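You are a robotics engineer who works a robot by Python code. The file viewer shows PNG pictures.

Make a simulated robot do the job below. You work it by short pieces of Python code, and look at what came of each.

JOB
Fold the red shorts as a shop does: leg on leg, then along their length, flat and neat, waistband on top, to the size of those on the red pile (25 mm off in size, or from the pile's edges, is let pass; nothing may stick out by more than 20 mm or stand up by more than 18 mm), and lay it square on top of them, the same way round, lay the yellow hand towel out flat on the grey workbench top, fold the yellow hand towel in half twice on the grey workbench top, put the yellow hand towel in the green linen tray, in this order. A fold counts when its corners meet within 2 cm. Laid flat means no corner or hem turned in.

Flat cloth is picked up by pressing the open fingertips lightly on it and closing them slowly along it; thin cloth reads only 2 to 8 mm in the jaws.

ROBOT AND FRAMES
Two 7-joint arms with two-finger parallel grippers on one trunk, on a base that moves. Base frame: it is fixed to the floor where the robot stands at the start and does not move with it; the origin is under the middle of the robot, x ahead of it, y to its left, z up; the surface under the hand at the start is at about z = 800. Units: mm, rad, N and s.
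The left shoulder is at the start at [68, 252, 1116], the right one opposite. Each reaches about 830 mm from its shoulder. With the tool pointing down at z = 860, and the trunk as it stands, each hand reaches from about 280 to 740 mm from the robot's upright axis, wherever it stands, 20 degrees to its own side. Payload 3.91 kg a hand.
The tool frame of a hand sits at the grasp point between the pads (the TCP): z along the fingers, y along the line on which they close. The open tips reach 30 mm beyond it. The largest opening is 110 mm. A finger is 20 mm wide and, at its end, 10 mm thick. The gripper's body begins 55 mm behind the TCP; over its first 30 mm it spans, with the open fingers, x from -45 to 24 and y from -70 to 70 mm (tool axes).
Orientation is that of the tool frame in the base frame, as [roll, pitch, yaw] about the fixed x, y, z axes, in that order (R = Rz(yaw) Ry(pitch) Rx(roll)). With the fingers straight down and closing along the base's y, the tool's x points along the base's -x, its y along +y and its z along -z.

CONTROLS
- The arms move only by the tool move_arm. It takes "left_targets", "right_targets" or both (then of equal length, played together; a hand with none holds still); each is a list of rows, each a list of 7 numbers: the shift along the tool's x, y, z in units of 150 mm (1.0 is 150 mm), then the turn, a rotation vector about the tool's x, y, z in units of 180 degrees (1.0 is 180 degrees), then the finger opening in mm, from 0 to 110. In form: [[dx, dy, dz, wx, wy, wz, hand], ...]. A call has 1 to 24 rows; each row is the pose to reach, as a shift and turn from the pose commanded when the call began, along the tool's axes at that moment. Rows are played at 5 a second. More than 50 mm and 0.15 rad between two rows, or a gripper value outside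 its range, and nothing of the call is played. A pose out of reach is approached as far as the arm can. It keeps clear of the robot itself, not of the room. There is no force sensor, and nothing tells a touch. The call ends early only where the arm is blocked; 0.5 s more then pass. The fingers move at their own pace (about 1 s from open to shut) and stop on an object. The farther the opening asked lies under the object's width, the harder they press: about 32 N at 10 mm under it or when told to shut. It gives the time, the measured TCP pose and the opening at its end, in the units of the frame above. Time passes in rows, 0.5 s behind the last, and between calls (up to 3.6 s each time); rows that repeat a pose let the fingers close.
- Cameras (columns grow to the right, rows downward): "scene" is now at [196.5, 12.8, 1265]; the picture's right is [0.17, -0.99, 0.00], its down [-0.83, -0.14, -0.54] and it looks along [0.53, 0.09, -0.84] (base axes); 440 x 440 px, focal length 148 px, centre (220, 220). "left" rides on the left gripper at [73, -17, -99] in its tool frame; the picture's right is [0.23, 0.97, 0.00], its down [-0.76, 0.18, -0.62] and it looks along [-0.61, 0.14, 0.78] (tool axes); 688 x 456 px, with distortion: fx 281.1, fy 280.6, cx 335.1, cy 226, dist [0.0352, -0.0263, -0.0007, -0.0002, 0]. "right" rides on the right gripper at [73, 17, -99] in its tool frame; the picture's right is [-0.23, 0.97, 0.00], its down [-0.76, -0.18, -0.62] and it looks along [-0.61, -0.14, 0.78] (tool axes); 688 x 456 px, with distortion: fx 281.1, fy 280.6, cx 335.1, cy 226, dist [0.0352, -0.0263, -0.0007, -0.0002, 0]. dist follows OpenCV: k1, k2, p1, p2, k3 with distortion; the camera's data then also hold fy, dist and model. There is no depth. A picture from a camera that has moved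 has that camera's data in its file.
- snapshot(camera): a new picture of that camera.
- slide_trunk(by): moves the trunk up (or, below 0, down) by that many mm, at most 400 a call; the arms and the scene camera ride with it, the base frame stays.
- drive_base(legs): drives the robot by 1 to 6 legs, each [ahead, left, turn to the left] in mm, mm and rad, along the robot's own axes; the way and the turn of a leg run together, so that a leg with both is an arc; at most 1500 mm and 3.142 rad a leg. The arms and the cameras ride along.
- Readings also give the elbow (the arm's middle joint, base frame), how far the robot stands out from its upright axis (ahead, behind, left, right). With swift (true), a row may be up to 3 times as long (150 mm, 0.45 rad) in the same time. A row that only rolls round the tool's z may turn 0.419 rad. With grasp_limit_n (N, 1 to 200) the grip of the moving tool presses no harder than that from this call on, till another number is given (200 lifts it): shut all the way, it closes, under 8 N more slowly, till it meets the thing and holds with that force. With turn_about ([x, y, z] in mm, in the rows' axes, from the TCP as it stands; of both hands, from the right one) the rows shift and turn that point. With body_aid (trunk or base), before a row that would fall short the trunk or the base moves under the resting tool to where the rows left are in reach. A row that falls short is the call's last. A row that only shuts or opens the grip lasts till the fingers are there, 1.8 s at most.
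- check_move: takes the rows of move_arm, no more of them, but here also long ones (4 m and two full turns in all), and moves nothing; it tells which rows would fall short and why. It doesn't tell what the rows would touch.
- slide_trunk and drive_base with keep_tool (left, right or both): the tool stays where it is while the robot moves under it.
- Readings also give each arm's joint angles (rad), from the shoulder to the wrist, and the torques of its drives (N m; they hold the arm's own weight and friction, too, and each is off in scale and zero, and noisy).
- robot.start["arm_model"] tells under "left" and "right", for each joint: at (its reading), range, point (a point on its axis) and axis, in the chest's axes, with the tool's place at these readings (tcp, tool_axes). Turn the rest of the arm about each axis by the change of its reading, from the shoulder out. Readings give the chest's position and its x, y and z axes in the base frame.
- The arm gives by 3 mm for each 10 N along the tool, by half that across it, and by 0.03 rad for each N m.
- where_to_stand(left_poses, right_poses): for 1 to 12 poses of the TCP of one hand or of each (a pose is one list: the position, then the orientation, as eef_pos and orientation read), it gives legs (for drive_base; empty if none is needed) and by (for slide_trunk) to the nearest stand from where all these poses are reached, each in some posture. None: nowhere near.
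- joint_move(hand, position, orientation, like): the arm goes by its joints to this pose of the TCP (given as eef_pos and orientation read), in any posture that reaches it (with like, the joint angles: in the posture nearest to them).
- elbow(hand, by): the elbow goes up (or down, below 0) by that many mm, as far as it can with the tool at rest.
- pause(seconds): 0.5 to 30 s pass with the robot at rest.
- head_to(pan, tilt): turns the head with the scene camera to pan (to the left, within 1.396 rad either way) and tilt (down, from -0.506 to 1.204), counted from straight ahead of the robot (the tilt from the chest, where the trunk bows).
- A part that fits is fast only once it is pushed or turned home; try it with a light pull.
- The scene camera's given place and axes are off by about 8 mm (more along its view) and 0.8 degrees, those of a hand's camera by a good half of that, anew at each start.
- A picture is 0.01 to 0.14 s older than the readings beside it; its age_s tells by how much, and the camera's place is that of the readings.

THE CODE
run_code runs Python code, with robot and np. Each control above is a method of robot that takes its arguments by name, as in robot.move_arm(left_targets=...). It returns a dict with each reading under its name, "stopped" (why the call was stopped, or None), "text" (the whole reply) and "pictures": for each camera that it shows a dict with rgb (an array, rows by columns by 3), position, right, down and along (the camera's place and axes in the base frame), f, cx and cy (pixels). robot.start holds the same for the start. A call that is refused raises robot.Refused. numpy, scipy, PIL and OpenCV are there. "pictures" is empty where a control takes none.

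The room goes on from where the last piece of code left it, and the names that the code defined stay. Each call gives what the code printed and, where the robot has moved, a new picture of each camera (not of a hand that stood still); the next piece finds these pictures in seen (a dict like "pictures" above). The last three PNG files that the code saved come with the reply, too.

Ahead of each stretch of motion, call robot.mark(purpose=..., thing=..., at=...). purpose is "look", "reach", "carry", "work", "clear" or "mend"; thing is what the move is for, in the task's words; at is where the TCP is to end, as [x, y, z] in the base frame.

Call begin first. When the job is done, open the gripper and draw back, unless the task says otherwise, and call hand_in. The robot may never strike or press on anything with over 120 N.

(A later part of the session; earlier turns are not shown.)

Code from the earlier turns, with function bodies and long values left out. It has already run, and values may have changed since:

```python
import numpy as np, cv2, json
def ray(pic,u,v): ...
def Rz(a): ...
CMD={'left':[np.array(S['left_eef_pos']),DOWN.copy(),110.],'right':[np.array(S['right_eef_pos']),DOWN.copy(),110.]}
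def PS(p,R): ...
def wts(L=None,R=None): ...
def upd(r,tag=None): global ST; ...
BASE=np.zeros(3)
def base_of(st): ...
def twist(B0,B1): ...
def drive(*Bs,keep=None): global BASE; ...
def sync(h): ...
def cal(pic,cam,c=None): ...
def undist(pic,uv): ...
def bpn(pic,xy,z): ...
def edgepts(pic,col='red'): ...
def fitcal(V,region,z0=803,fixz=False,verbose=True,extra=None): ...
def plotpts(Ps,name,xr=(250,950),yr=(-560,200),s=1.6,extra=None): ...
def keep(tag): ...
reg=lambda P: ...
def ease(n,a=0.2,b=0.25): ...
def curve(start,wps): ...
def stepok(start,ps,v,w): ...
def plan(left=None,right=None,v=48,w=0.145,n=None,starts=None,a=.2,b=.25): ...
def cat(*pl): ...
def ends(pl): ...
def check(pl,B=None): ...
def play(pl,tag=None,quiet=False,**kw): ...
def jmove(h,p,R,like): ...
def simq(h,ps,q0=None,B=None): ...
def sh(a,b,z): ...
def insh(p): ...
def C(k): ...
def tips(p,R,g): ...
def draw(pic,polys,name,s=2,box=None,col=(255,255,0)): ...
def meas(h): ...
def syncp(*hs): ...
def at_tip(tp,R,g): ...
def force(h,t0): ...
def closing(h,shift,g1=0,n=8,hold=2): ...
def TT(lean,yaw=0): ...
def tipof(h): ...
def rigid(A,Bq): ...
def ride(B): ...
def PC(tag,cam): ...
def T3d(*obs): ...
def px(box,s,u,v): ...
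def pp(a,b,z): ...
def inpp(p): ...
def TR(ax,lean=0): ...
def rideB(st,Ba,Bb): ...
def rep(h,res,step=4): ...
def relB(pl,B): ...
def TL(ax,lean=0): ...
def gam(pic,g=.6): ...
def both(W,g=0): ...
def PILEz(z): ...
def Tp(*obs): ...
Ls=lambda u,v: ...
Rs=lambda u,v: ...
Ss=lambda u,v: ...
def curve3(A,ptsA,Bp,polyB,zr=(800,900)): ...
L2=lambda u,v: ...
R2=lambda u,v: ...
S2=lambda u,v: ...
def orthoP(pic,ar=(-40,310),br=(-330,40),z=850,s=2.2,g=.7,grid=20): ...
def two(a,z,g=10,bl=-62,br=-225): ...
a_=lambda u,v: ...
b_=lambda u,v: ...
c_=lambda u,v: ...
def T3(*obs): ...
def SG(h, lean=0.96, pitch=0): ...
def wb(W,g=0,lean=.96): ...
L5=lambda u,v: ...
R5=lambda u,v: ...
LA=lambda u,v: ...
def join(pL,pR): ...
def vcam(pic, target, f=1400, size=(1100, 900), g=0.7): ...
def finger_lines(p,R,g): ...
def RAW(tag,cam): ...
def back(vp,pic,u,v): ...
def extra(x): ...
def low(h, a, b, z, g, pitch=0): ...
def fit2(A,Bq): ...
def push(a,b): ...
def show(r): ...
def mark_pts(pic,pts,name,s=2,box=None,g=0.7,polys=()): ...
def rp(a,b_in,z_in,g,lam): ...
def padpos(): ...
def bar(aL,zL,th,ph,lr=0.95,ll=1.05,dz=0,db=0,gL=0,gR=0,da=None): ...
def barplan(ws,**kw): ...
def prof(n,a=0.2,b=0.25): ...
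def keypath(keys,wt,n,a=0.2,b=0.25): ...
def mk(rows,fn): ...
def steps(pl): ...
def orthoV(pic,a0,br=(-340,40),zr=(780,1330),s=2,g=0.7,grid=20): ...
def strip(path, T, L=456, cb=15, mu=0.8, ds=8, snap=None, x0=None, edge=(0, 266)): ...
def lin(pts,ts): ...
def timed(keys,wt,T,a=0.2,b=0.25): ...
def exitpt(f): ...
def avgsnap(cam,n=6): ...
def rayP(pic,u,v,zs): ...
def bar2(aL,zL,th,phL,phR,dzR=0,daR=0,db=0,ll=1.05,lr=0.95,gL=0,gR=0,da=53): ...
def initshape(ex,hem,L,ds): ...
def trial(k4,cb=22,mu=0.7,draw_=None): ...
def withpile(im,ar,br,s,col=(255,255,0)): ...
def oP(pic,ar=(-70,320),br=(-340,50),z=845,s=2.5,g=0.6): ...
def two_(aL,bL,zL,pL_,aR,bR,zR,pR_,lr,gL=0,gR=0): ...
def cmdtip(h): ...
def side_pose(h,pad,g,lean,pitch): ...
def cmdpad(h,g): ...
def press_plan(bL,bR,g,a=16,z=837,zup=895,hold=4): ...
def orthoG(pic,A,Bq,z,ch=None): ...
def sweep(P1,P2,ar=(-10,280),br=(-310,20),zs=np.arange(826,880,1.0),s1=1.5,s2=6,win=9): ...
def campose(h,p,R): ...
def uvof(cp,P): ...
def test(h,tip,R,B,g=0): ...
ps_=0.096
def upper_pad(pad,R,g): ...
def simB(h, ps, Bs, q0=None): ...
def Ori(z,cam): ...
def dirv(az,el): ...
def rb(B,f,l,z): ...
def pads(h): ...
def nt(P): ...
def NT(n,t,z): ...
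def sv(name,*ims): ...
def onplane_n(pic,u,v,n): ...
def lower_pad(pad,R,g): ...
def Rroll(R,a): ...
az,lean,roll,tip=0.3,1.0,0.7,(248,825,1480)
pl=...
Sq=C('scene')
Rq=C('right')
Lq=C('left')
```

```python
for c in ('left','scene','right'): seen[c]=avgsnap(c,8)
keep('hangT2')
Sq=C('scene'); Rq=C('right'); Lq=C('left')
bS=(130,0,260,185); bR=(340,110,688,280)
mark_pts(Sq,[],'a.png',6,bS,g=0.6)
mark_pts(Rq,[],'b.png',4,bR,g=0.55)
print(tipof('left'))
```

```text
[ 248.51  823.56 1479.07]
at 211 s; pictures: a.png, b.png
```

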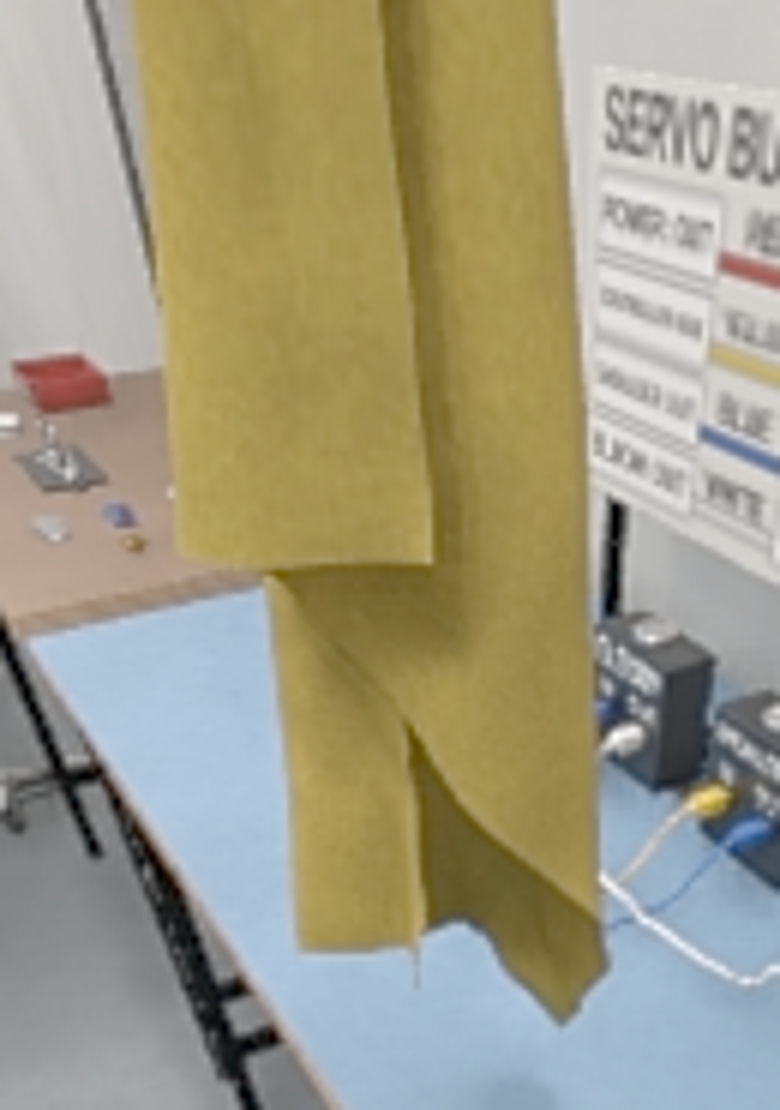

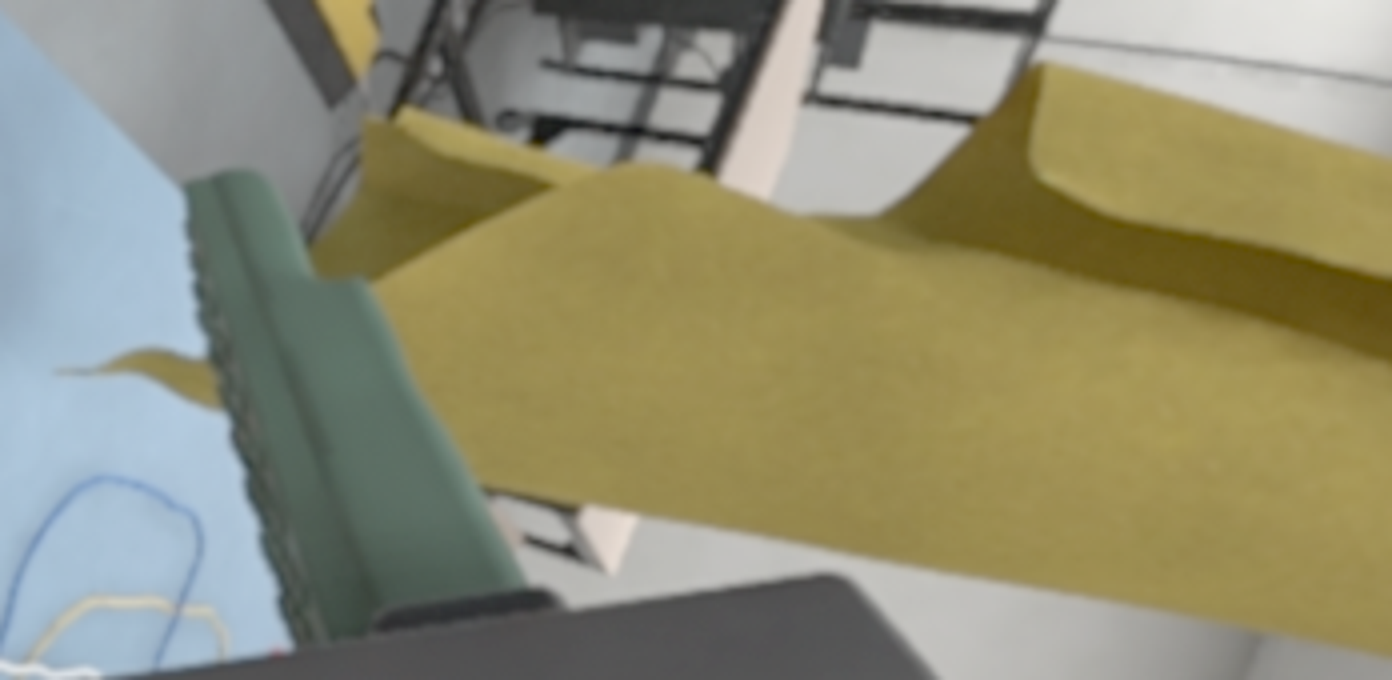

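```python
At=tipof('left')
for nm,s,r_ in (('B',(433,562),(1032,165)),('B2',(433,562),(1035,68)),('Bleft',(180,555),(1040,65)),('D',(417,990),(363,120)),('D2',(417,945),(400,112)),('D3',(300,950),(363,120)),('C',(565,1025),(55,372))):
    print(nm,end=' '); P=T3((Sq,*px(bS,6,*s)),(Rq,*px(bR,4,*r_))); print('   from tip',np.round(P-At),round(np.linalg.norm(P-At)))
```

```text
B [ 232.  759. 1157.] [[-0.1, 0.5], [0.7, 0.4]]
   from tip [ -16.  -65. -322.] 329
B2 [ 222.4  738.9 1156.2] [[-0.8, 5.8], [8.7, 4.9]]
   from tip [ -26.  -85. -323.] 335
Bleft [ 166.2  820.3 1153.1] [[0.1, -1.2], [-1.5, -1.0]]
   from tip [ -82.   -3. -326.] 336
D [222.1 805.6 973.2] [[0.0, -0.3], [-0.5, -0.5]]
   from tip [ -26.  -18. -506.] 507
D2 [222.8 802.1 992.8] [[-0.1, 2.1], [3.0, 2.7]]
   from tip [ -26.  -21. -486.] 487
D3 [181.4 895.3 943.8] [[0.0, 1.8], [2.3, 2.1]]
   from tip [ -67.   72. -535.] 544
C [338.  862.6 864.3] [[-0.1, 0.6], [0.9, 0.8]]
   from tip [  89.   39. -615.] 622
at 211 s; pictures: none, as the robot has not moved
```

```python
BB=np.array(BASE,float)
def rf(P): 
    c,s=np.cos(BB[2]),np.sin(BB[2]); d=np.array(P[:2])-BB[:2]; return np.round([d[0]*c+d[1]*s,-d[0]*s+d[1]*c,P[2]])
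def tri2(P1,uv1,P2,uv2):
    o1=np.array(P1['position']); d1=np.ravel(ray(P1,*uv1))[-3:]; o2=np.array(P2['position']); d2=np.ravel(ray(P2,*uv2))[-3:]
    s=np.linalg.lstsq(np.stack([d1,-d2],1),o2-o1,rcond=None)[0]; a=o1+s[0]*d1; b=o2+s[1]*d2; return (a+b)/2,np.linalg.norm(a-b)
def match(P1,uv1,P2,poly):
    poly=np.array(poly,float); pts=np.vstack([np.linspace(a,b,40) for a,b in zip(poly[:-1],poly[1:])])
    res=[tri2(P1,uv1,P2,p) for p in pts]; i=int(np.argmin([r[1] for r in res])); return res[i][0],res[i][1]
polyBC=[px(bR,4,*p) for p in ((980,120),(880,215),(800,215),(650,165),(600,175),(375,280))]
for s in ((275,575),(340,645),(410,720),(470,815)):
    P,e=match(Sq,px(bS,6,*s),Rq,polyBC); print('BC',s,rf(P),round(e,1))
polyAB=[px(bR,4,*p) for p in ((1032,165),(1110,215),(1250,240),(1390,280))]
for s in ((433,562),(425,450),(410,300),(395,150)):
    P,e=match(Sq,px(bS,6,*s),Rq,polyAB); print('AB',s,rf(P),round(e,1))
polyH=[px(bR,4,*p) for p in ((1032,165),(1032,100),(1040,65))]
for s in ((350,565),(270,568),(180,555)):
    P,e=match(Sq,px(bS,6,*s),Rq,polyH); print('hem',s,rf(P),round(e,1))
print('A',rf(At),'scene',rf(Sq['position']),'right',rf(Rq['position']))
# right boundary of the big panel at the corner's height
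o=np.array(Sq['position']); d=np.ravel(ray(Sq,*px(bS,6,587,540)))[-3:]; print([rf(o+d*k).tolist() for k in (380,420,460,500)])
```

```text
BC (275, 575) [ 595.  184. 1130.] 0.0
BC (340, 645) [ 585.  158. 1113.] 0.1
BC (410, 720) [ 564.  127. 1097.] 0.1
BC (470, 815) [ 545.  101. 1073.] 0.0
AB (433, 562) [ 532.  104. 1158.] 0.1
AB (425, 450) [ 542.  106. 1181.] 0.1
AB (410, 300) [ 544.  107. 1210.] 0.1
AB (395, 150) [ 549.  110. 1232.] 4.7
hem (350, 565) [ 533.  132. 1155.] 0.1
hem (270, 568) [ 532.  158. 1153.] 0.0
hem (180, 555) [ 543.  193. 1153.] 3.9
A [ 593.  128. 1479.] scene [ 193.   13. 1265.] right [ 361. -240. 1128.]
[[555.0, 58.0, 1159.0], [593.0, 63.0, 1147.0], [631.0, 68.0, 1136.0], [669.0, 73.0, 1125.0]]
at 211 s; pictures: none, as the robot has not moved
```

```python
syncp()
def W_(f,l,z): return rb(BB,f,l,z)
azB=BB[2]+np.radians(70); RBg=Ori(dirv(azB,0),[0,0,-1])
preB=at_tip(W_(515,85,1170),RBg,40)
pl=plan(right=[at_tip(W_(470,-25,1140),Ori(dirv(azB+0.1,-0.15),[-0.4*np.cos(BB[2]),-0.4*np.sin(BB[2]),-1]),46),preB],b=0.35)
steps(pl); check(pl); rep('right',simq('right',pl['right']))
print([rf(p+30*R[:,2]).tolist() for p,R,g in pl['right']])
```

```text
right rows 14 max step 34.6 mm 0.143 rad
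rows 14 | every row is in reach
right maxerr 0.0 minmargin [1.37 0.81 1.72 0.29 0.88 0.82 2.12] maxstep 0.18 end [ 1.59  0.41 -0.85  2.01  1.1  -0.64  0.2 ]
[[442.0, -150.0, 1042.0], [443.0, -147.0, 1051.0], [445.0, -138.0, 1064.0], [448.0, -126.0, 1077.0], [451.0, -110.0, 1090.0], [455.0, -92.0, 1103.0], [460.0, -71.0, 1116.0], [465.0, -48.0, 1128.0], [470.0, -25.0, 1140.0], [481.0, 5.0, 1151.0], [494.0, 36.0, 1159.0], [505.0, 61.0, 1165.0], [512.0, 78.0, 1168.0], [515.0, 85.0, 1170.0]]
at 211 s; pictures: scene
```

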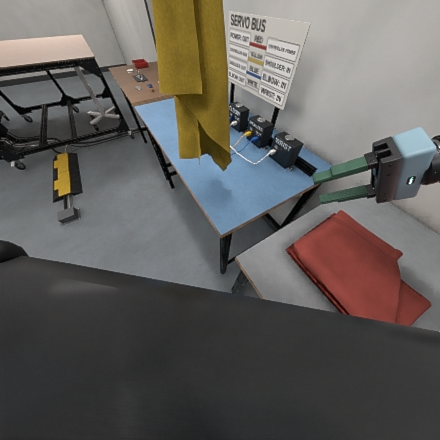

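```python
import time
for c in ['scene','left','right']:
    seen[c]=avgsnap(c,3)
from PIL import Image
Image.fromarray(np.clip(seen['scene']['rgb'],0,255).astype(np.uint8)).resize((1100,1100),Image.LANCZOS).save('s.png')
Image.fromarray(np.clip(seen['right']['rgb'],0,255).astype(np.uint8)).save('r.png')
Image.fromarray(np.clip(seen['left']['rgb'],0,255).astype(np.uint8)).save('l.png')
steps(pl)
for p,R,g in pl['right']: print(rf(p+30*R[:,2]),np.round(R[:,2],2),np.round(R[:,0],2),g)
```

```text
right rows 14 max step 34.6 mm 0.143 rad
[ 442. -150. 1042.] [-0.6   0.52 -0.61] [-0.56 -0.81 -0.14] 61.42117615215151
[ 443. -147. 1051.] [-0.6   0.56 -0.58] [-0.54 -0.81 -0.22] 60.11695764060019
[ 445. -138. 1064.] [-0.59  0.61 -0.53] [-0.5  -0.79 -0.35] 58.17677705128605
[ 448. -126. 1077.] [-0.59  0.65 -0.48] [-0.45 -0.76 -0.47] 56.1450466526908
[ 451. -110. 1090.] [-0.59  0.69 -0.42] [-0.4  -0.7  -0.59] 54.113316254095544
[ 455.  -92. 1103.] [-0.6   0.72 -0.35] [-0.35 -0.63 -0.69] 52.08158585550029
[ 460.  -71. 1116.] [-0.61  0.74 -0.29] [-0.3  -0.55 -0.78] 50.04985545690504
[ 465.  -48. 1128.] [-0.62  0.75 -0.22] [-0.24 -0.45 -0.86] 48.01812505830979
[ 470.  -25. 1140.] [-0.64  0.75 -0.15] [-0.18 -0.34 -0.92] 45.98571238945081
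[ 481.    5. 1151.] [-0.61  0.78 -0.1 ] [-0.13 -0.22 -0.97] 43.94058186088751
[ 494.   36. 1159.] [-0.59  0.8  -0.06] [-0.08 -0.13 -0.99] 42.30235562915213
[ 505.   61. 1165.] [-0.58  0.81 -0.03] [-0.04 -0.06 -1.  ] 41.099427228246995
[ 512.   78. 1168.] [-0.57  0.82 -0.01] [-0.01 -0.02 -1.  ] 40.33206469870835
[ 515.   85. 1170.] [-0.57  0.82 -0.  ] [ 0. -0. -1.] 40.0
at 211 s; pictures: s.png, r.png, l.png
```

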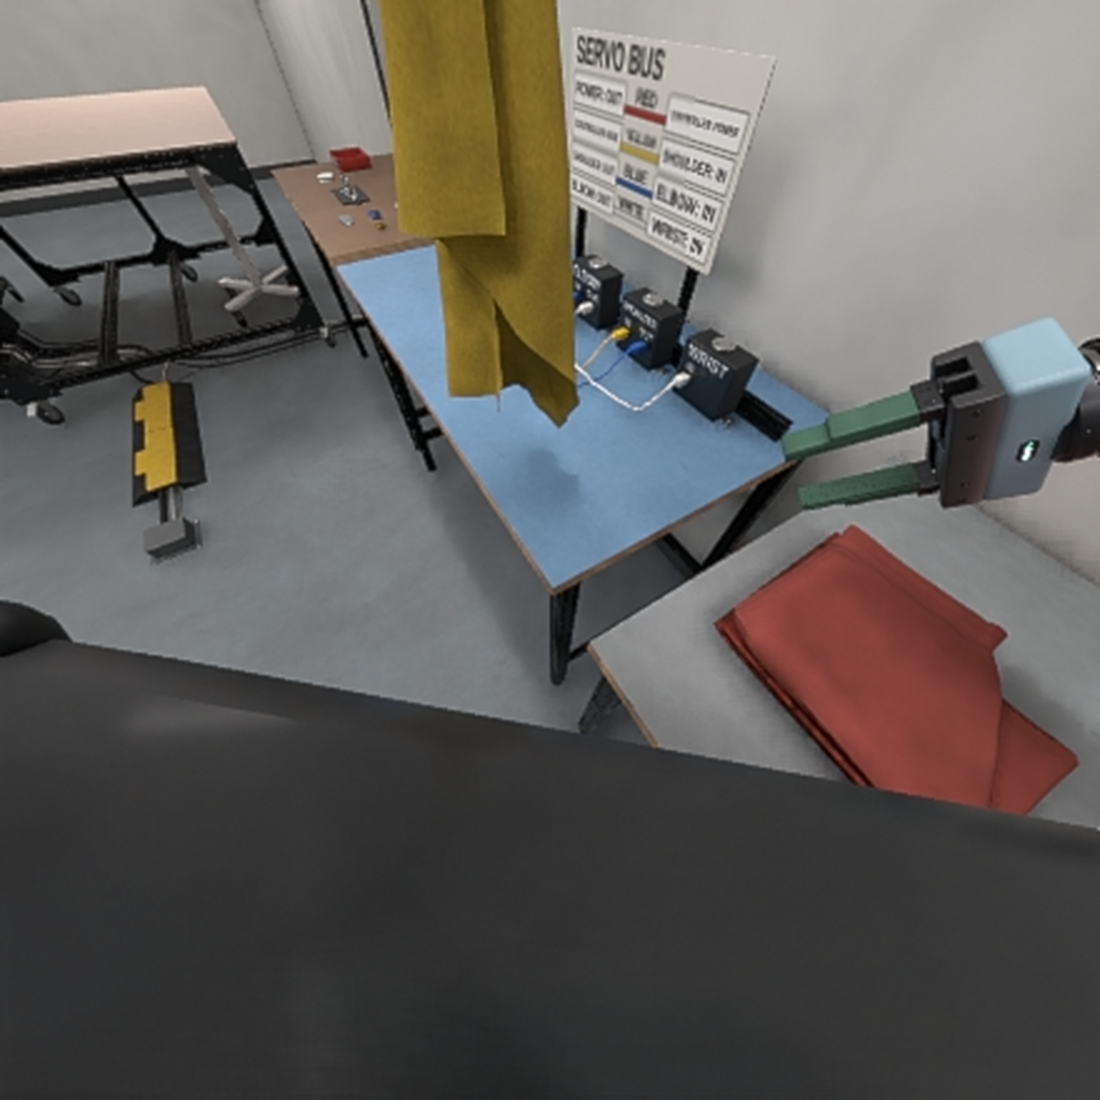

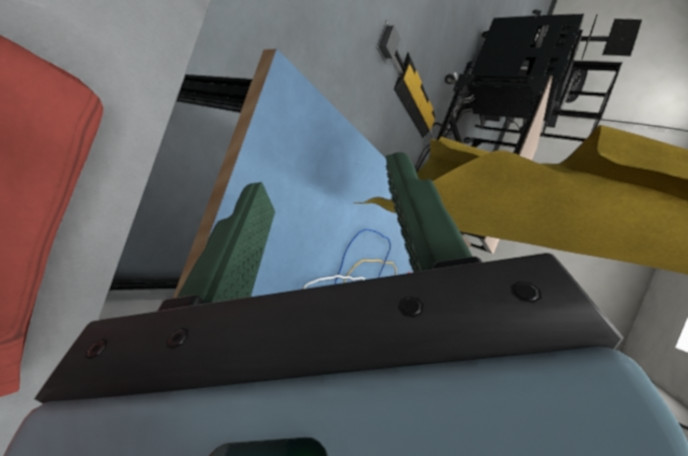

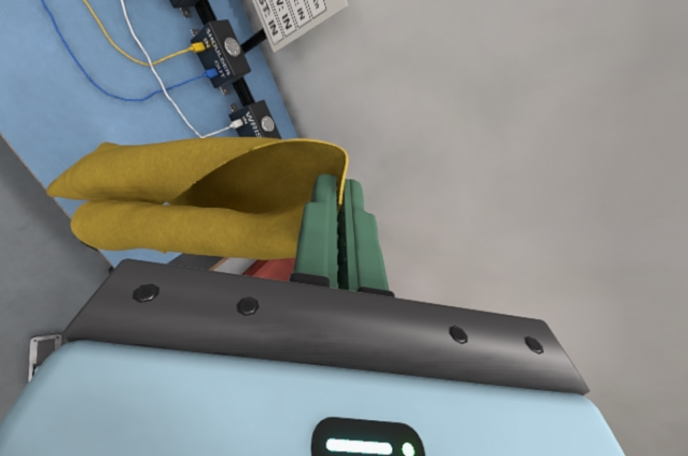

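```python
robot.mark(purpose='reach',thing='yellow hand towel',at=[float(x) for x in pl['right'][-1][0]])
r=play(pl)
print(rf(tipof('right')),rf(tipof('left')))
```

```text
t 214.8 stopped None
left pos [ 224.5  816.1 1495.2] err [ 0.   0.1 -0.2] gap 2.2 q [2.78, 0.34, -1.07, 0.84, 1.63, -1.54, -2.21]
right pos [ 257.4  711.4 1169.6] err [ 2.4  1.2 -0.4] gap 40.7 q [1.6, 0.41, -0.86, 2.0, 1.1, -0.64, 0.21]
[ 518.   84. 1170.] [ 594.  128. 1479.]
at 215 s; pictures: scene, right
```

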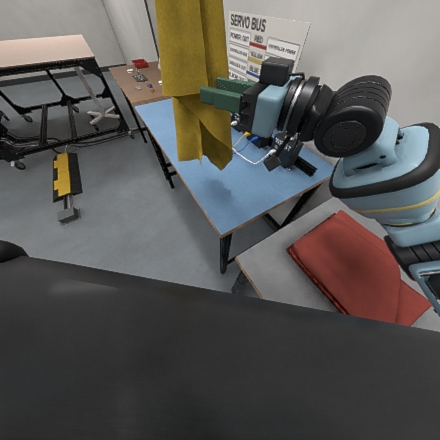

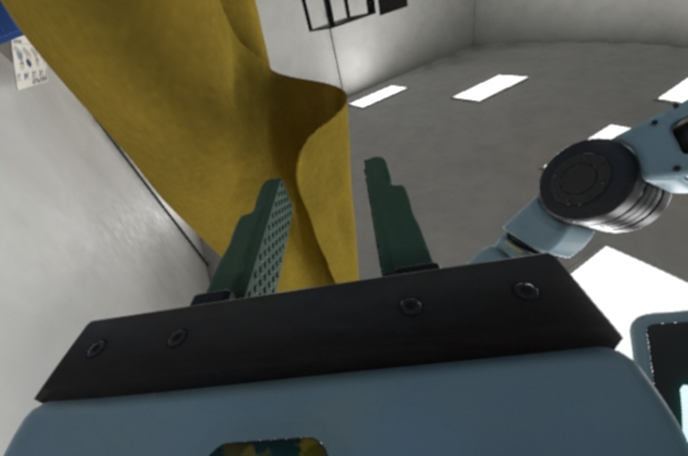

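```python
for c in ['scene','right']:
    seen[c]=avgsnap(c,4)
keep('preB')
R_=C('right');S_=C('scene')
a=mark_pts(R_,[W_(532,104,1158),W_(537,104,1170),W_(531,129,1170)],None,s=4,box=(220,30,420,290),g=0.6)
b=mark_pts(S_,[W_(532,104,1158),W_(537,104,1170),W_(531,129,1170)],None,s=8,box=(150,30,260,140),g=0.7)
a.save('a.png');b.save('b.png')
```

```text
at 216 s; pictures: a.png, b.png
```

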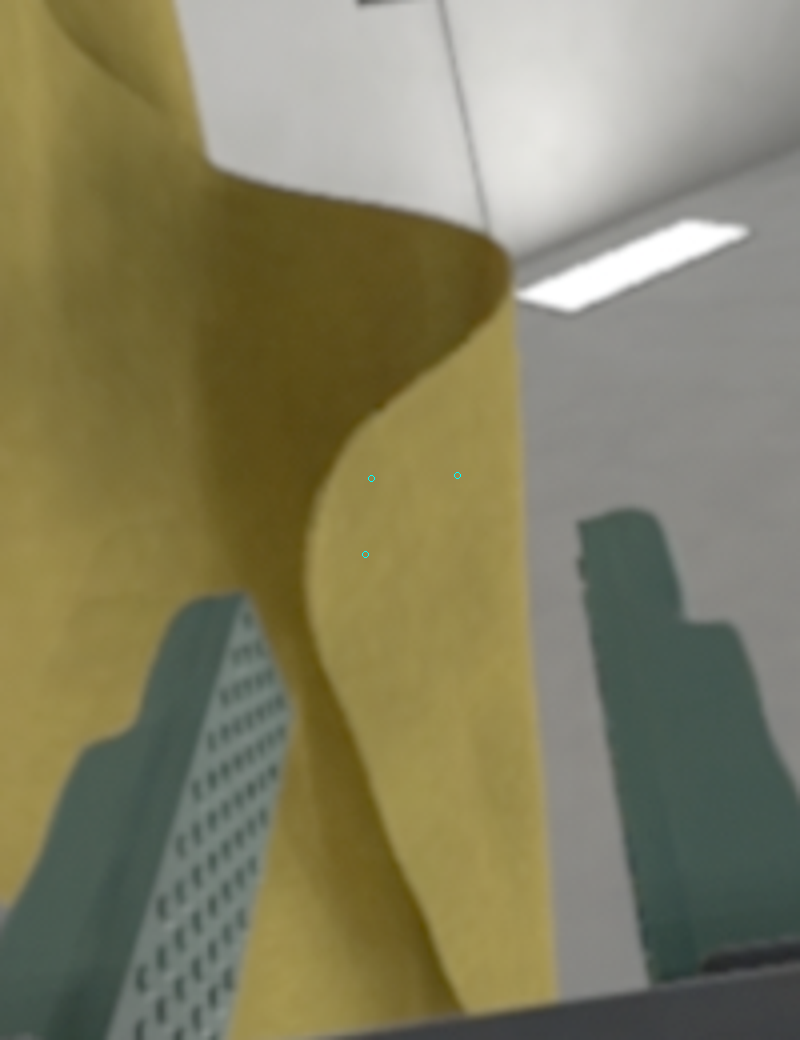

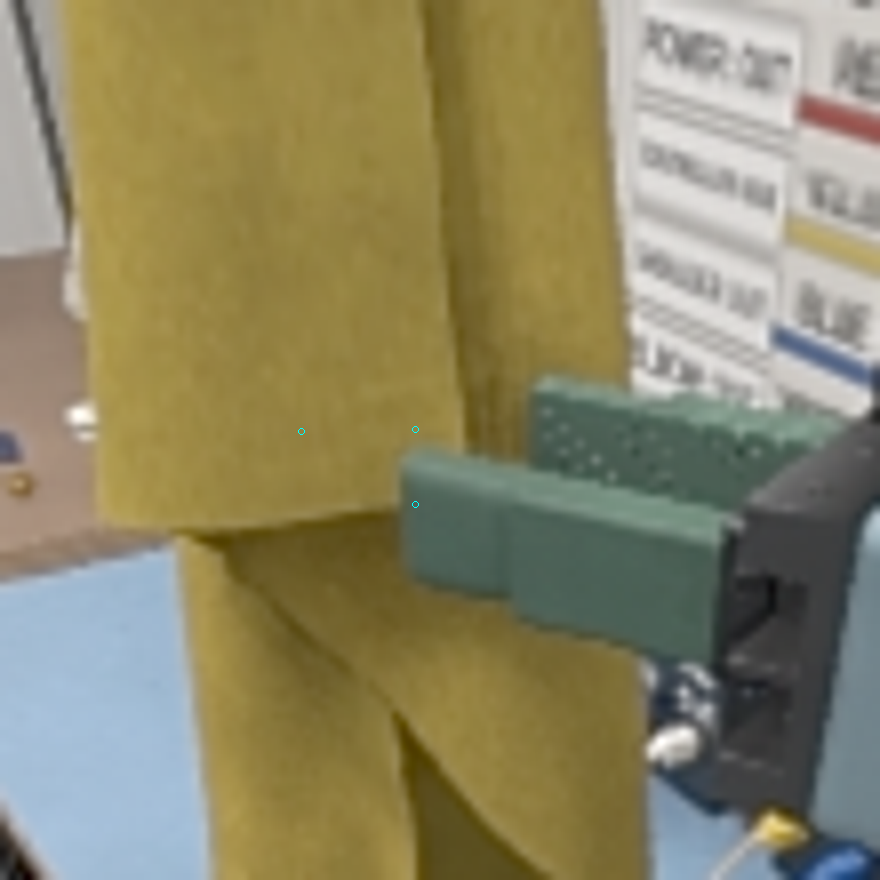

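```python
bs=(150,30,260,140);br_=(220,30,420,290)
def planeS(pic,p1,p2):
    d1=ray(pic,*p1);d2=ray(pic,*p2)
    if isinstance(d1,tuple): d1=d1[1];d2=d2[1]
    n=np.cross(d1,d2);return np.array(pic['position']),n/np.linalg.norm(n)
o,n=planeS(S_,px(bs,8,440,190),px(bs,8,465,440))
for u,v in [(380,410),(345,445),(320,495),(308,560),(315,630),(330,670),(370,780),(420,900),(470,1010)]:
    d=ray(R_,*px(br_,4,u,v)); d=d[1] if isinstance(d,tuple) else d
    t=((o-R_['position'])@n)/(d@n); print((u,v),rf(R_['position']+t*d))
print(rf(R_['position']),rf(S_['position']))
print([rf(p) for p in pads('right')] if True else 0)
```

```text
(380, 410) [ 517.   86. 1141.]
(345, 445) [ 525.   88. 1146.]
(320, 495) [ 532.   90. 1154.]
(308, 560) [ 539.   93. 1164.]
(315, 630) [ 544.   95. 1177.]
(330, 670) [ 545.   96. 1185.]
(370, 780) [ 546.   98. 1210.]
(420, 900) [ 547.  100. 1242.]
(470, 1010) [ 546.  102. 1277.]
[ 452.  -30. 1097.] [ 193.   12. 1265.]
[array([ 498.,   91., 1170.]), array([ 537.,   77., 1169.])]
at 216 s; pictures: none, as the robot has not moved
```

```python
from scipy.interpolate import interp1d
def dens(pts,n=200):
    P=np.array(pts,float);s=np.r_[0,np.cumsum(np.linalg.norm(np.diff(P,axis=0),axis=1))]
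    return interp1d(s,P,axis=0)(np.linspace(0,s[-1],n))
cR=dens([(210,162),(280,187),(380,205),(460,225),(500,245),(512,275),(500,310),(450,360),(380,410),(345,445),(320,495),(308,560)])
for uv in [(100,520),(130,528),(180,531),(250,527),(320,518),(400,508)]:
    res=[tri2(S_,px(bs,8,*uv),R_,px(br_,4,*c)) for c in cR]
    e=np.array([x[1] for x in res]); 
    idx=[i for i in range(len(e)) if (i==0 or e[i]<e[i-1]) and (i==len(e)-1 or e[i]<e[i+1])]
    print(uv,[(rf(res[i][0]).tolist(),round(e[i],1),cR[i].round().tolist()) for i in idx])
```

```text
(100, 520) [([547.0, 191.0, 1147.0], np.float64(1.7), [462.0, 226.0])]
(130, 528) [([546.0, 183.0, 1145.0], np.float64(0.0), [452.0, 223.0]), ([541.0, 181.0, 1147.0], np.float64(0.0), [475.0, 232.0])]
(180, 531) [([578.0, 184.0, 1134.0], np.float64(0.0), [290.0, 189.0]), ([528.0, 162.0, 1151.0], np.float64(0.1), [510.0, 281.0])]
(250, 527) [([587.0, 170.0, 1129.0], np.float64(9.1), [210.0, 162.0]), ([528.0, 144.0, 1153.0], np.float64(0.2), [480.0, 330.0])]
(320, 518) [([561.0, 143.0, 1135.0], np.float64(19.5), [280.0, 187.0]), ([533.0, 128.0, 1154.0], np.float64(0.2), [418.0, 383.0])]
(400, 508) [([551.0, 120.0, 1136.0], np.float64(30.3), [280.0, 187.0]), ([538.0, 110.0, 1155.0], np.float64(0.2), [344.0, 447.0])]
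at 216 s; pictures: none, as the robot has not moved
```

```python
old=np.array(Image.open('s.png').resize((440,440),Image.LANCZOS))
new=seen['scene']['rgb']
box=(130,0,270,190)
A=Image.fromarray(old).crop(box).resize((700,950),Image.BICUBIC);B_=Image.fromarray(new).crop(box).resize((700,950),Image.BICUBIC)
sv('a.png',A,B_)
mark_pts(R_,[],'b.png',s=3,box=(0,0,400,320),g=0.8)
for uv in [(30,50),(80,115),(130,170),(180,215),(215,248)]:
    o,n=planeS(S_,px(bs,8,600,0),px(bs,8,630,330))
    d=ray(R_,*uv);t=((o-R_['position'])@n)/(d@n); print(uv,rf(R_['position']+t*d))
```

```text
(30, 50) [ 608.   48. 1082.]
(80, 115) [ 620.   55. 1110.]
(130, 170) [ 628.   63. 1143.]
(180, 215) [ 624.   69. 1181.]
(215, 248) [ 623.   75. 1218.]
at 216 s; pictures: a.png, b.png
```

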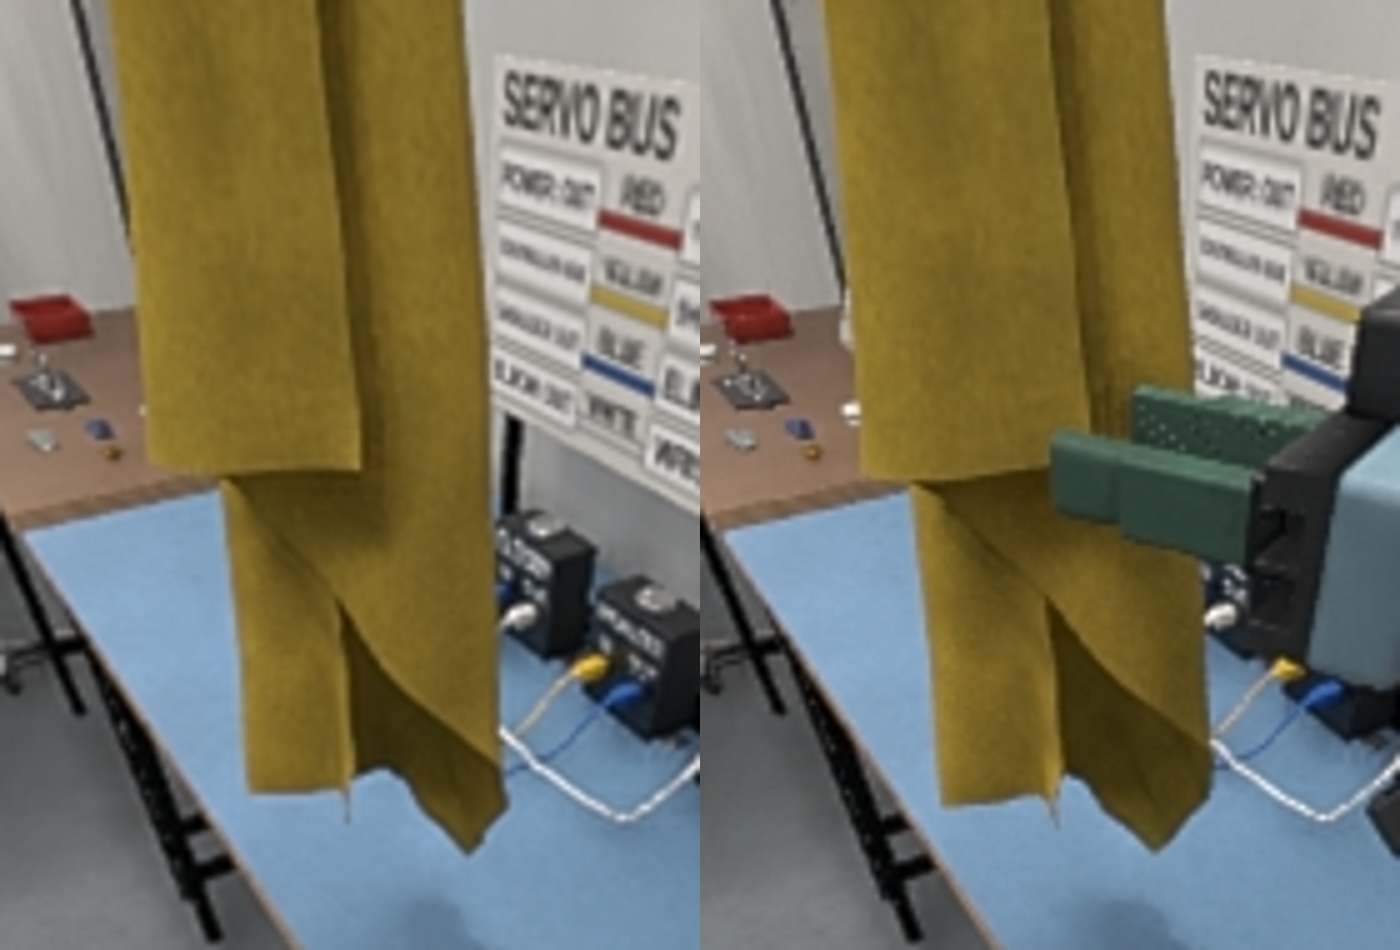

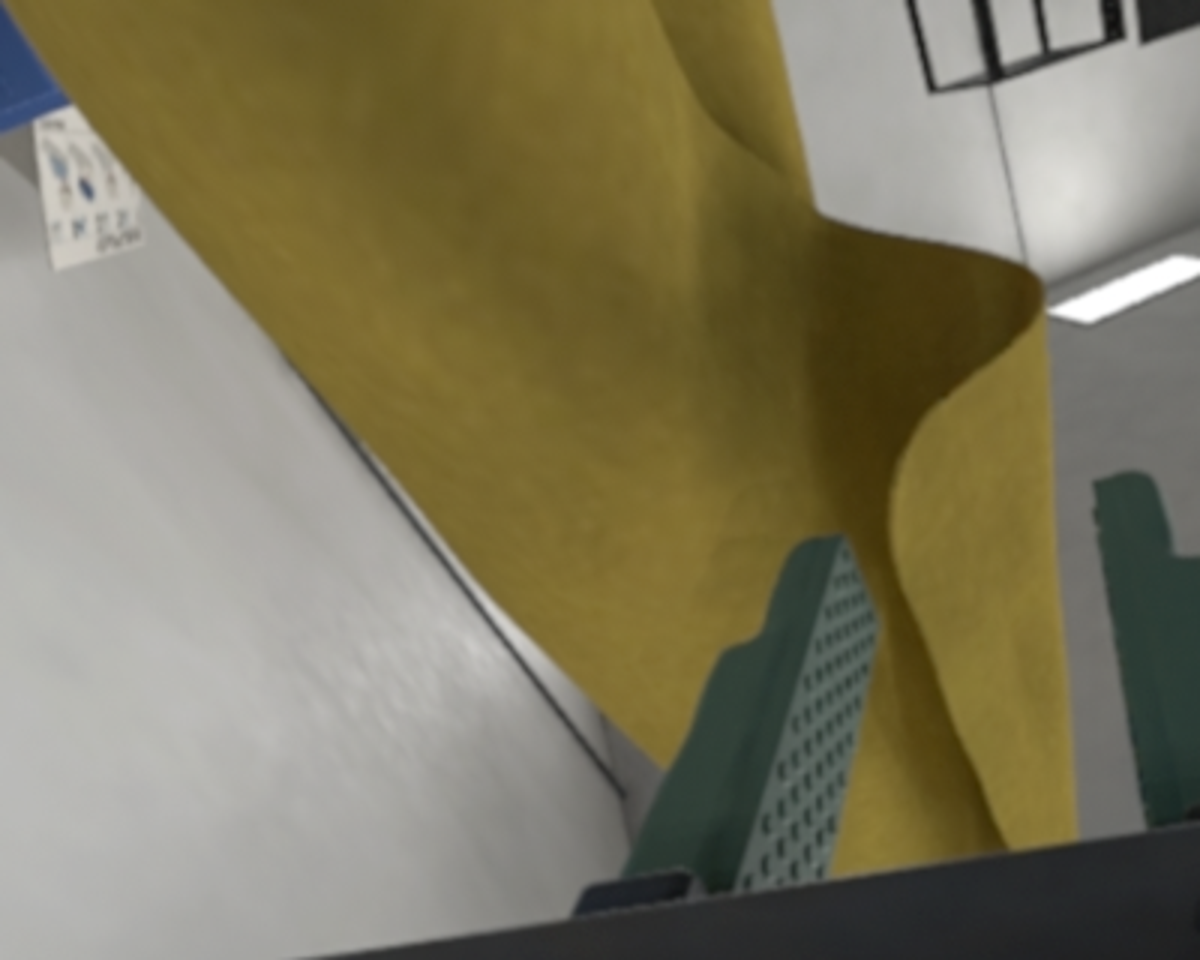

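```python
RBg2=Ori(dirv(BB[2]+np.radians(76),0),(0,0,-1))
pl=plan(right=[at_tip(W_(533,91,1170),RBg,40),at_tip(W_(537,119,1170),RBg2,36)],v=14)
for p,R,g in pl['right']: print(rf(p+30*R[:,2]),round(g))
robot.mark(purpose='reach',thing='yellow hand towel',at=[float(x) for x in pl['right'][-1][0]])
r=play(pl)
print(rf(tipof('right')),[rf(p) for p in pads('right')])
```

```text
[ 527.   88. 1170.] 40
[ 537.   96. 1170.] 39
[ 539.  109. 1170.] 37
[ 537.  119. 1170.] 36
t 216.8 stopped None
left pos [ 224.3  816.4 1495.1] err [-0.2  0.4 -0.3] gap 2.2 q [2.78, 0.34, -1.07, 0.84, 1.63, -1.54, -2.21]
right pos [ 243.3  752.2 1170.5] err [0.8 2.5 0.5] gap 35.8 q [1.67, 0.32, -0.92, 1.79, 1.4, -0.57, -0.1]
[ 540.  120. 1170.] [array([ 522.,  124., 1171.]), array([ 557.,  115., 1170.])]
at 217 s; pictures: scene, right
```

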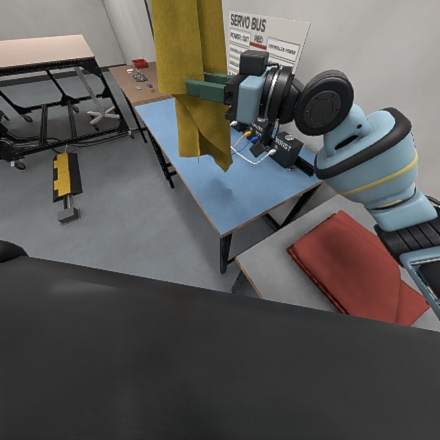

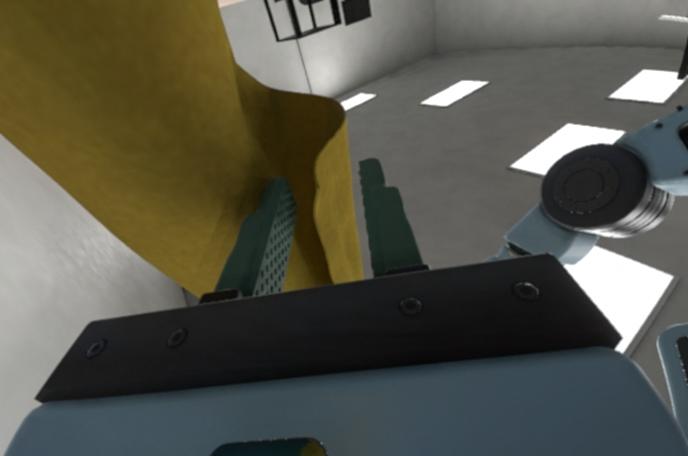

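```python
for c in ['scene','right']:
    seen[c]=avgsnap(c,3)
R_=C('right');S_=C('scene')
a=mark_pts(R_,[W_(540,120,1170)],None,s=4,box=br_,g=0.6)
b=mark_pts(S_,[W_(540,120,1170)],None,s=8,box=bs,g=0.7)
sv('a.png',a,b)
```

```text
at 219 s; pictures: a.png
```

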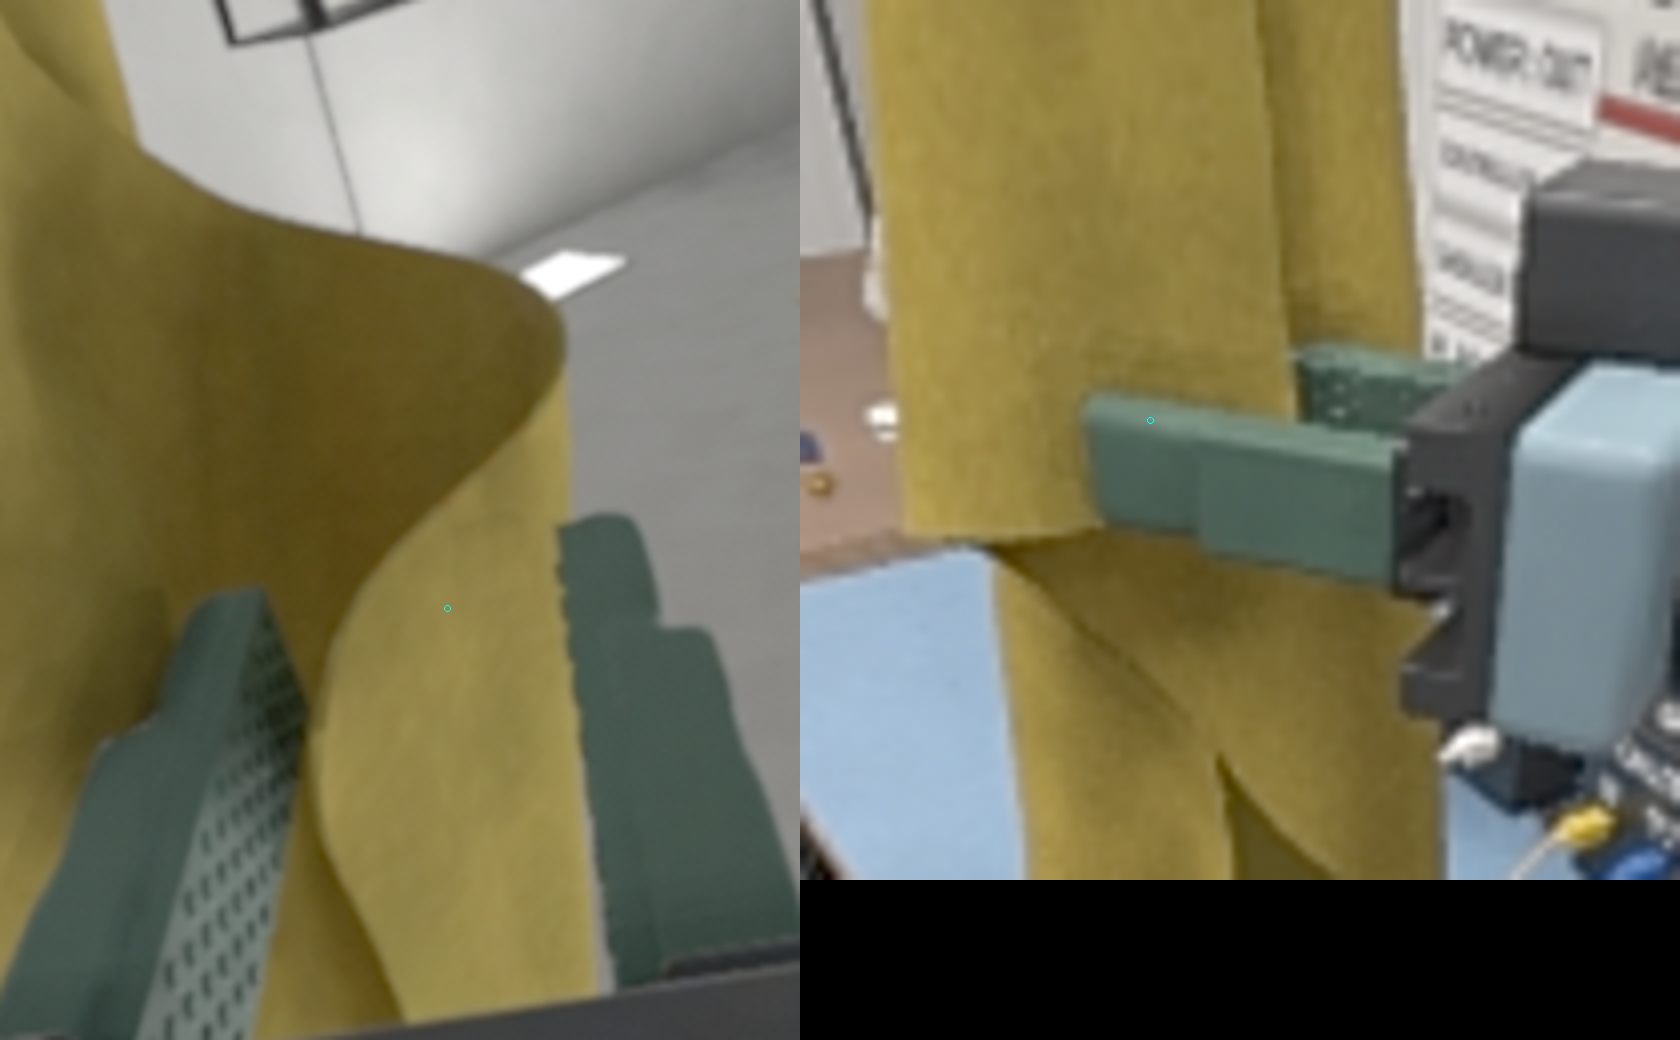

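```python
sh=-4*CMD['right'][1][:,2]
robot.mark(purpose='reach',thing='yellow hand towel',at=[float(x) for x in CMD['right'][0]+sh])
r=play({'right':closing('right',sh,0,n=5,hold=1)})
```

```text
t 221.4 stopped None
left pos [ 224.4  816.3 1495.1] err [-0.1  0.3 -0.3] gap 2.2 q [2.78, 0.34, -1.07, 0.84, 1.63, -1.54, -2.21]
right pos [ 246.8  748.  1170.8] err [1.7 1.3 0.8] gap 1.9 q [1.67, 0.34, -0.91, 1.81, 1.4, -0.57, -0.09]
at 222 s; pictures: scene, right
```

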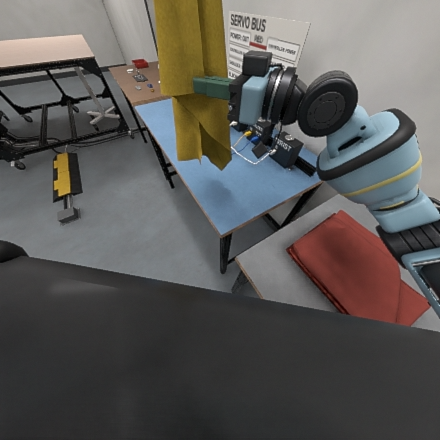

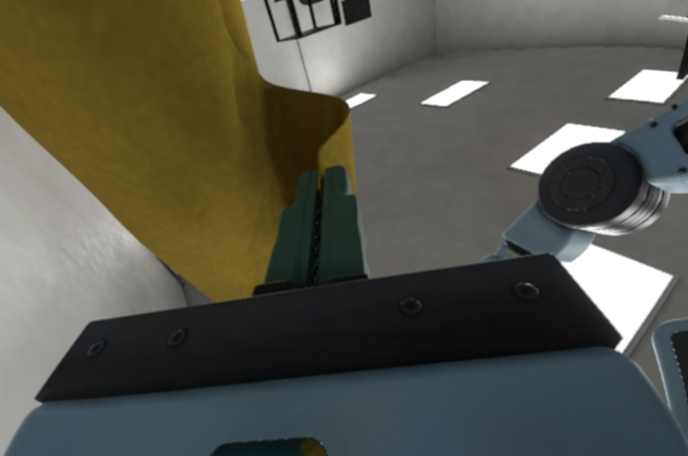

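```python
from scipy.spatial.transform import Rotation as Rot, Slerp
hB=BB[2]
tipA0=CMD['left'][0]+30*CMD['left'][1][:,2]; tipB0=CMD['right'][0]+30*CMD['right'][1][:,2]
RA0,RB0=CMD['left'][1].copy(),CMD['right'][1].copy()
tipA1=W_(570,156,1475); tipB1=W_(570,-156,1475)
RA1,RB1=TL(hB,1.1),TR(hB,1.1)
sA=Slerp([0,1],Rot.from_matrix([RA0,RA1])); sB=Slerp([0,1],Rot.from_matrix([RB0,RB1]))
v0=tipB0-tipA0; v1=tipB1-tipA1
def spread(u):
    A=tipA0+(tipA1-tipA0)*u
    om=np.arccos(v0@v1/np.linalg.norm(v0)/np.linalg.norm(v1))
    d=(np.sin((1-u)*om)*v0/np.linalg.norm(v0)+np.sin(u*om)*v1/np.linalg.norm(v1))/np.sin(om)
    rr=np.linalg.norm(v0)*(1-u)+np.linalg.norm(v1)*u-14*np.sin(np.pi*u)
    return at_tip(A,sA(u).as_matrix(),0),at_tip(A+rr*d,sB(u).as_matrix(),0)
pl=mk([(min(1,u),) for u in prof(20,0.2,0.3)],spread)
steps(pl);check(pl)
for h in pl:
    out=simq(h,pl[h])
    for i in (0,4,8,12,16,19): print(h,rf(pl[h][i][0]+30*pl[h][i][1][:,2]),np.round(out[i][0],2),np.round(out[i][1],2))
```

```text
left rows 20 max step 2.4 mm 0.071 rad
right rows 20 max step 26.9 mm 0.107 rad
rows 20 | every row is in reach
left [ 593.  128. 1479.] [ 2.78  0.34 -1.07  0.86  1.63 -1.54 -2.18] 0.0
left [ 588.  134. 1478.] [ 2.77  0.41 -1.11  1.04  1.55 -1.5  -1.84] 0.0
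left [ 583.  141. 1477.] [ 2.8   0.45 -1.15  1.18  1.44 -1.5  -1.47] 0.0
left [ 577.  148. 1476.] [ 2.83  0.44 -1.2   1.24  1.34 -1.55 -1.13] 0.0
left [ 572.  154. 1475.] [ 2.86  0.41 -1.25  1.25  1.27 -1.63 -0.86] 0.0
left [ 570.  156. 1475.] [ 2.87  0.4  -1.26  1.24  1.25 -1.66 -0.78] 0.0
right [ 536.  110. 1171.] [ 1.68  0.35 -0.91  1.83  1.39 -0.59 -0.09] 0.0
right [ 536.   23. 1199.] [ 1.87  0.57 -0.89  1.95  1.38 -0.87 -0.03] 0.0
right [ 542.  -63. 1261.] [ 2.17  0.67 -0.9   1.9   1.44 -1.23 -0.15] 0.0
right [ 553. -124. 1347.] [ 2.48  0.61 -0.98  1.69  1.4  -1.55 -0.38] 0.0
right [ 566. -153. 1444.] [ 2.75  0.45 -1.12  1.37  1.24 -1.7  -0.69] 0.0
right [ 570. -156. 1475.] [ 2.83  0.38 -1.17  1.24  1.18 -1.71 -0.8 ] 0.0
at 223 s; pictures: scene
```

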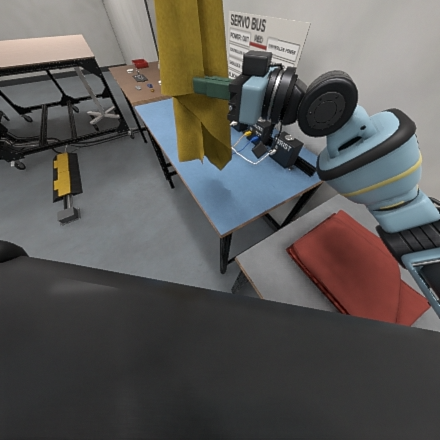

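```python
pl=mk([(min(1,u),) for u in prof(16,0.2,0.3)],spread)
steps(pl)
robot.mark(purpose='work',thing='yellow hand towel',at=[float(x) for x in pl['right'][-1][0]])
r=play(pl)
print(rf(tipof('left')),rf(tipof('right')))
```

```text
left rows 16 max step 3.0 mm 0.089 rad
right rows 16 max step 33.7 mm 0.133 rad
t 226.1 stopped None
left pos [ 196.7  800.4 1486.7] err [ 0.3  1.4 -1.9] gap 2.2 q [2.8, 0.37, -1.14, 1.25, 1.15, -1.73, -0.8]
right pos [ 453.4  621.1 1488.4] err [ 2.5  2.5 -0.2] gap 1.9 q [2.81, 0.37, -1.16, 1.23, 1.17, -1.72, -0.8]
[ 571.  157. 1473.] [ 573. -157. 1475.]
at 227 s; pictures: scene, right, left
```

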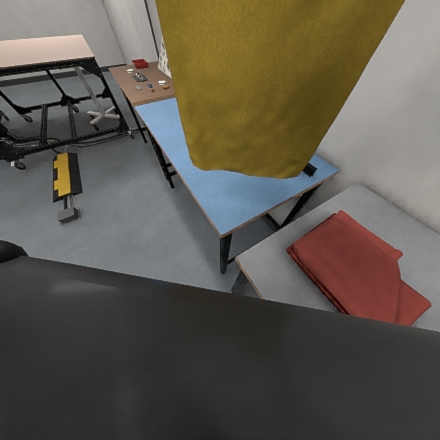

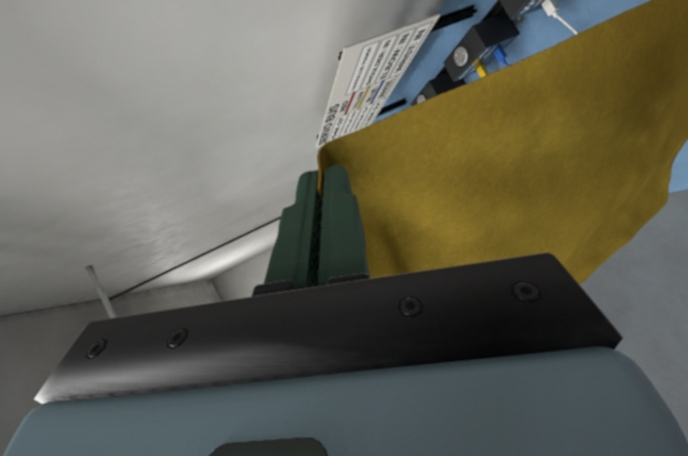

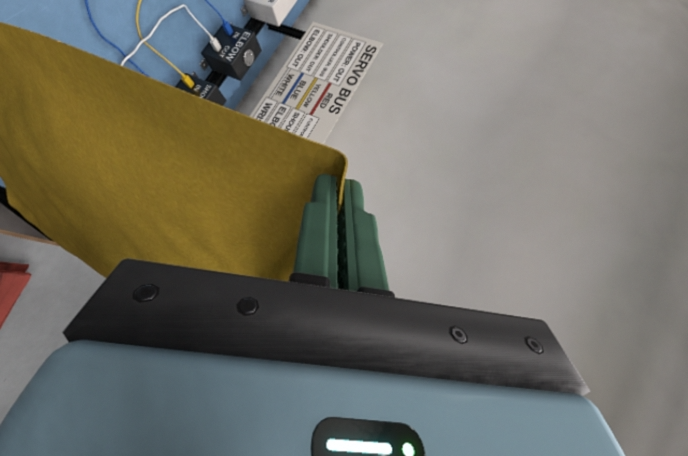

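```python
for c in ['scene','right','left']:
    seen[c]=avgsnap(c,4)
keep('hang2')
R_=C('right');S_=C('scene');L_=C('left')
bs=(150,0,410,200)
mark_pts(S_,[],'a.png',s=5,box=bs,g=0.8)
a=mark_pts(L_,[],None,s=2,box=(0,0,400,300),g=0.8);b=mark_pts(R_,[],None,s=2,box=(288,0,688,300),g=0.8)
sv('b.png',a,b)
```

```text
at 229 s; pictures: a.png, b.png
```

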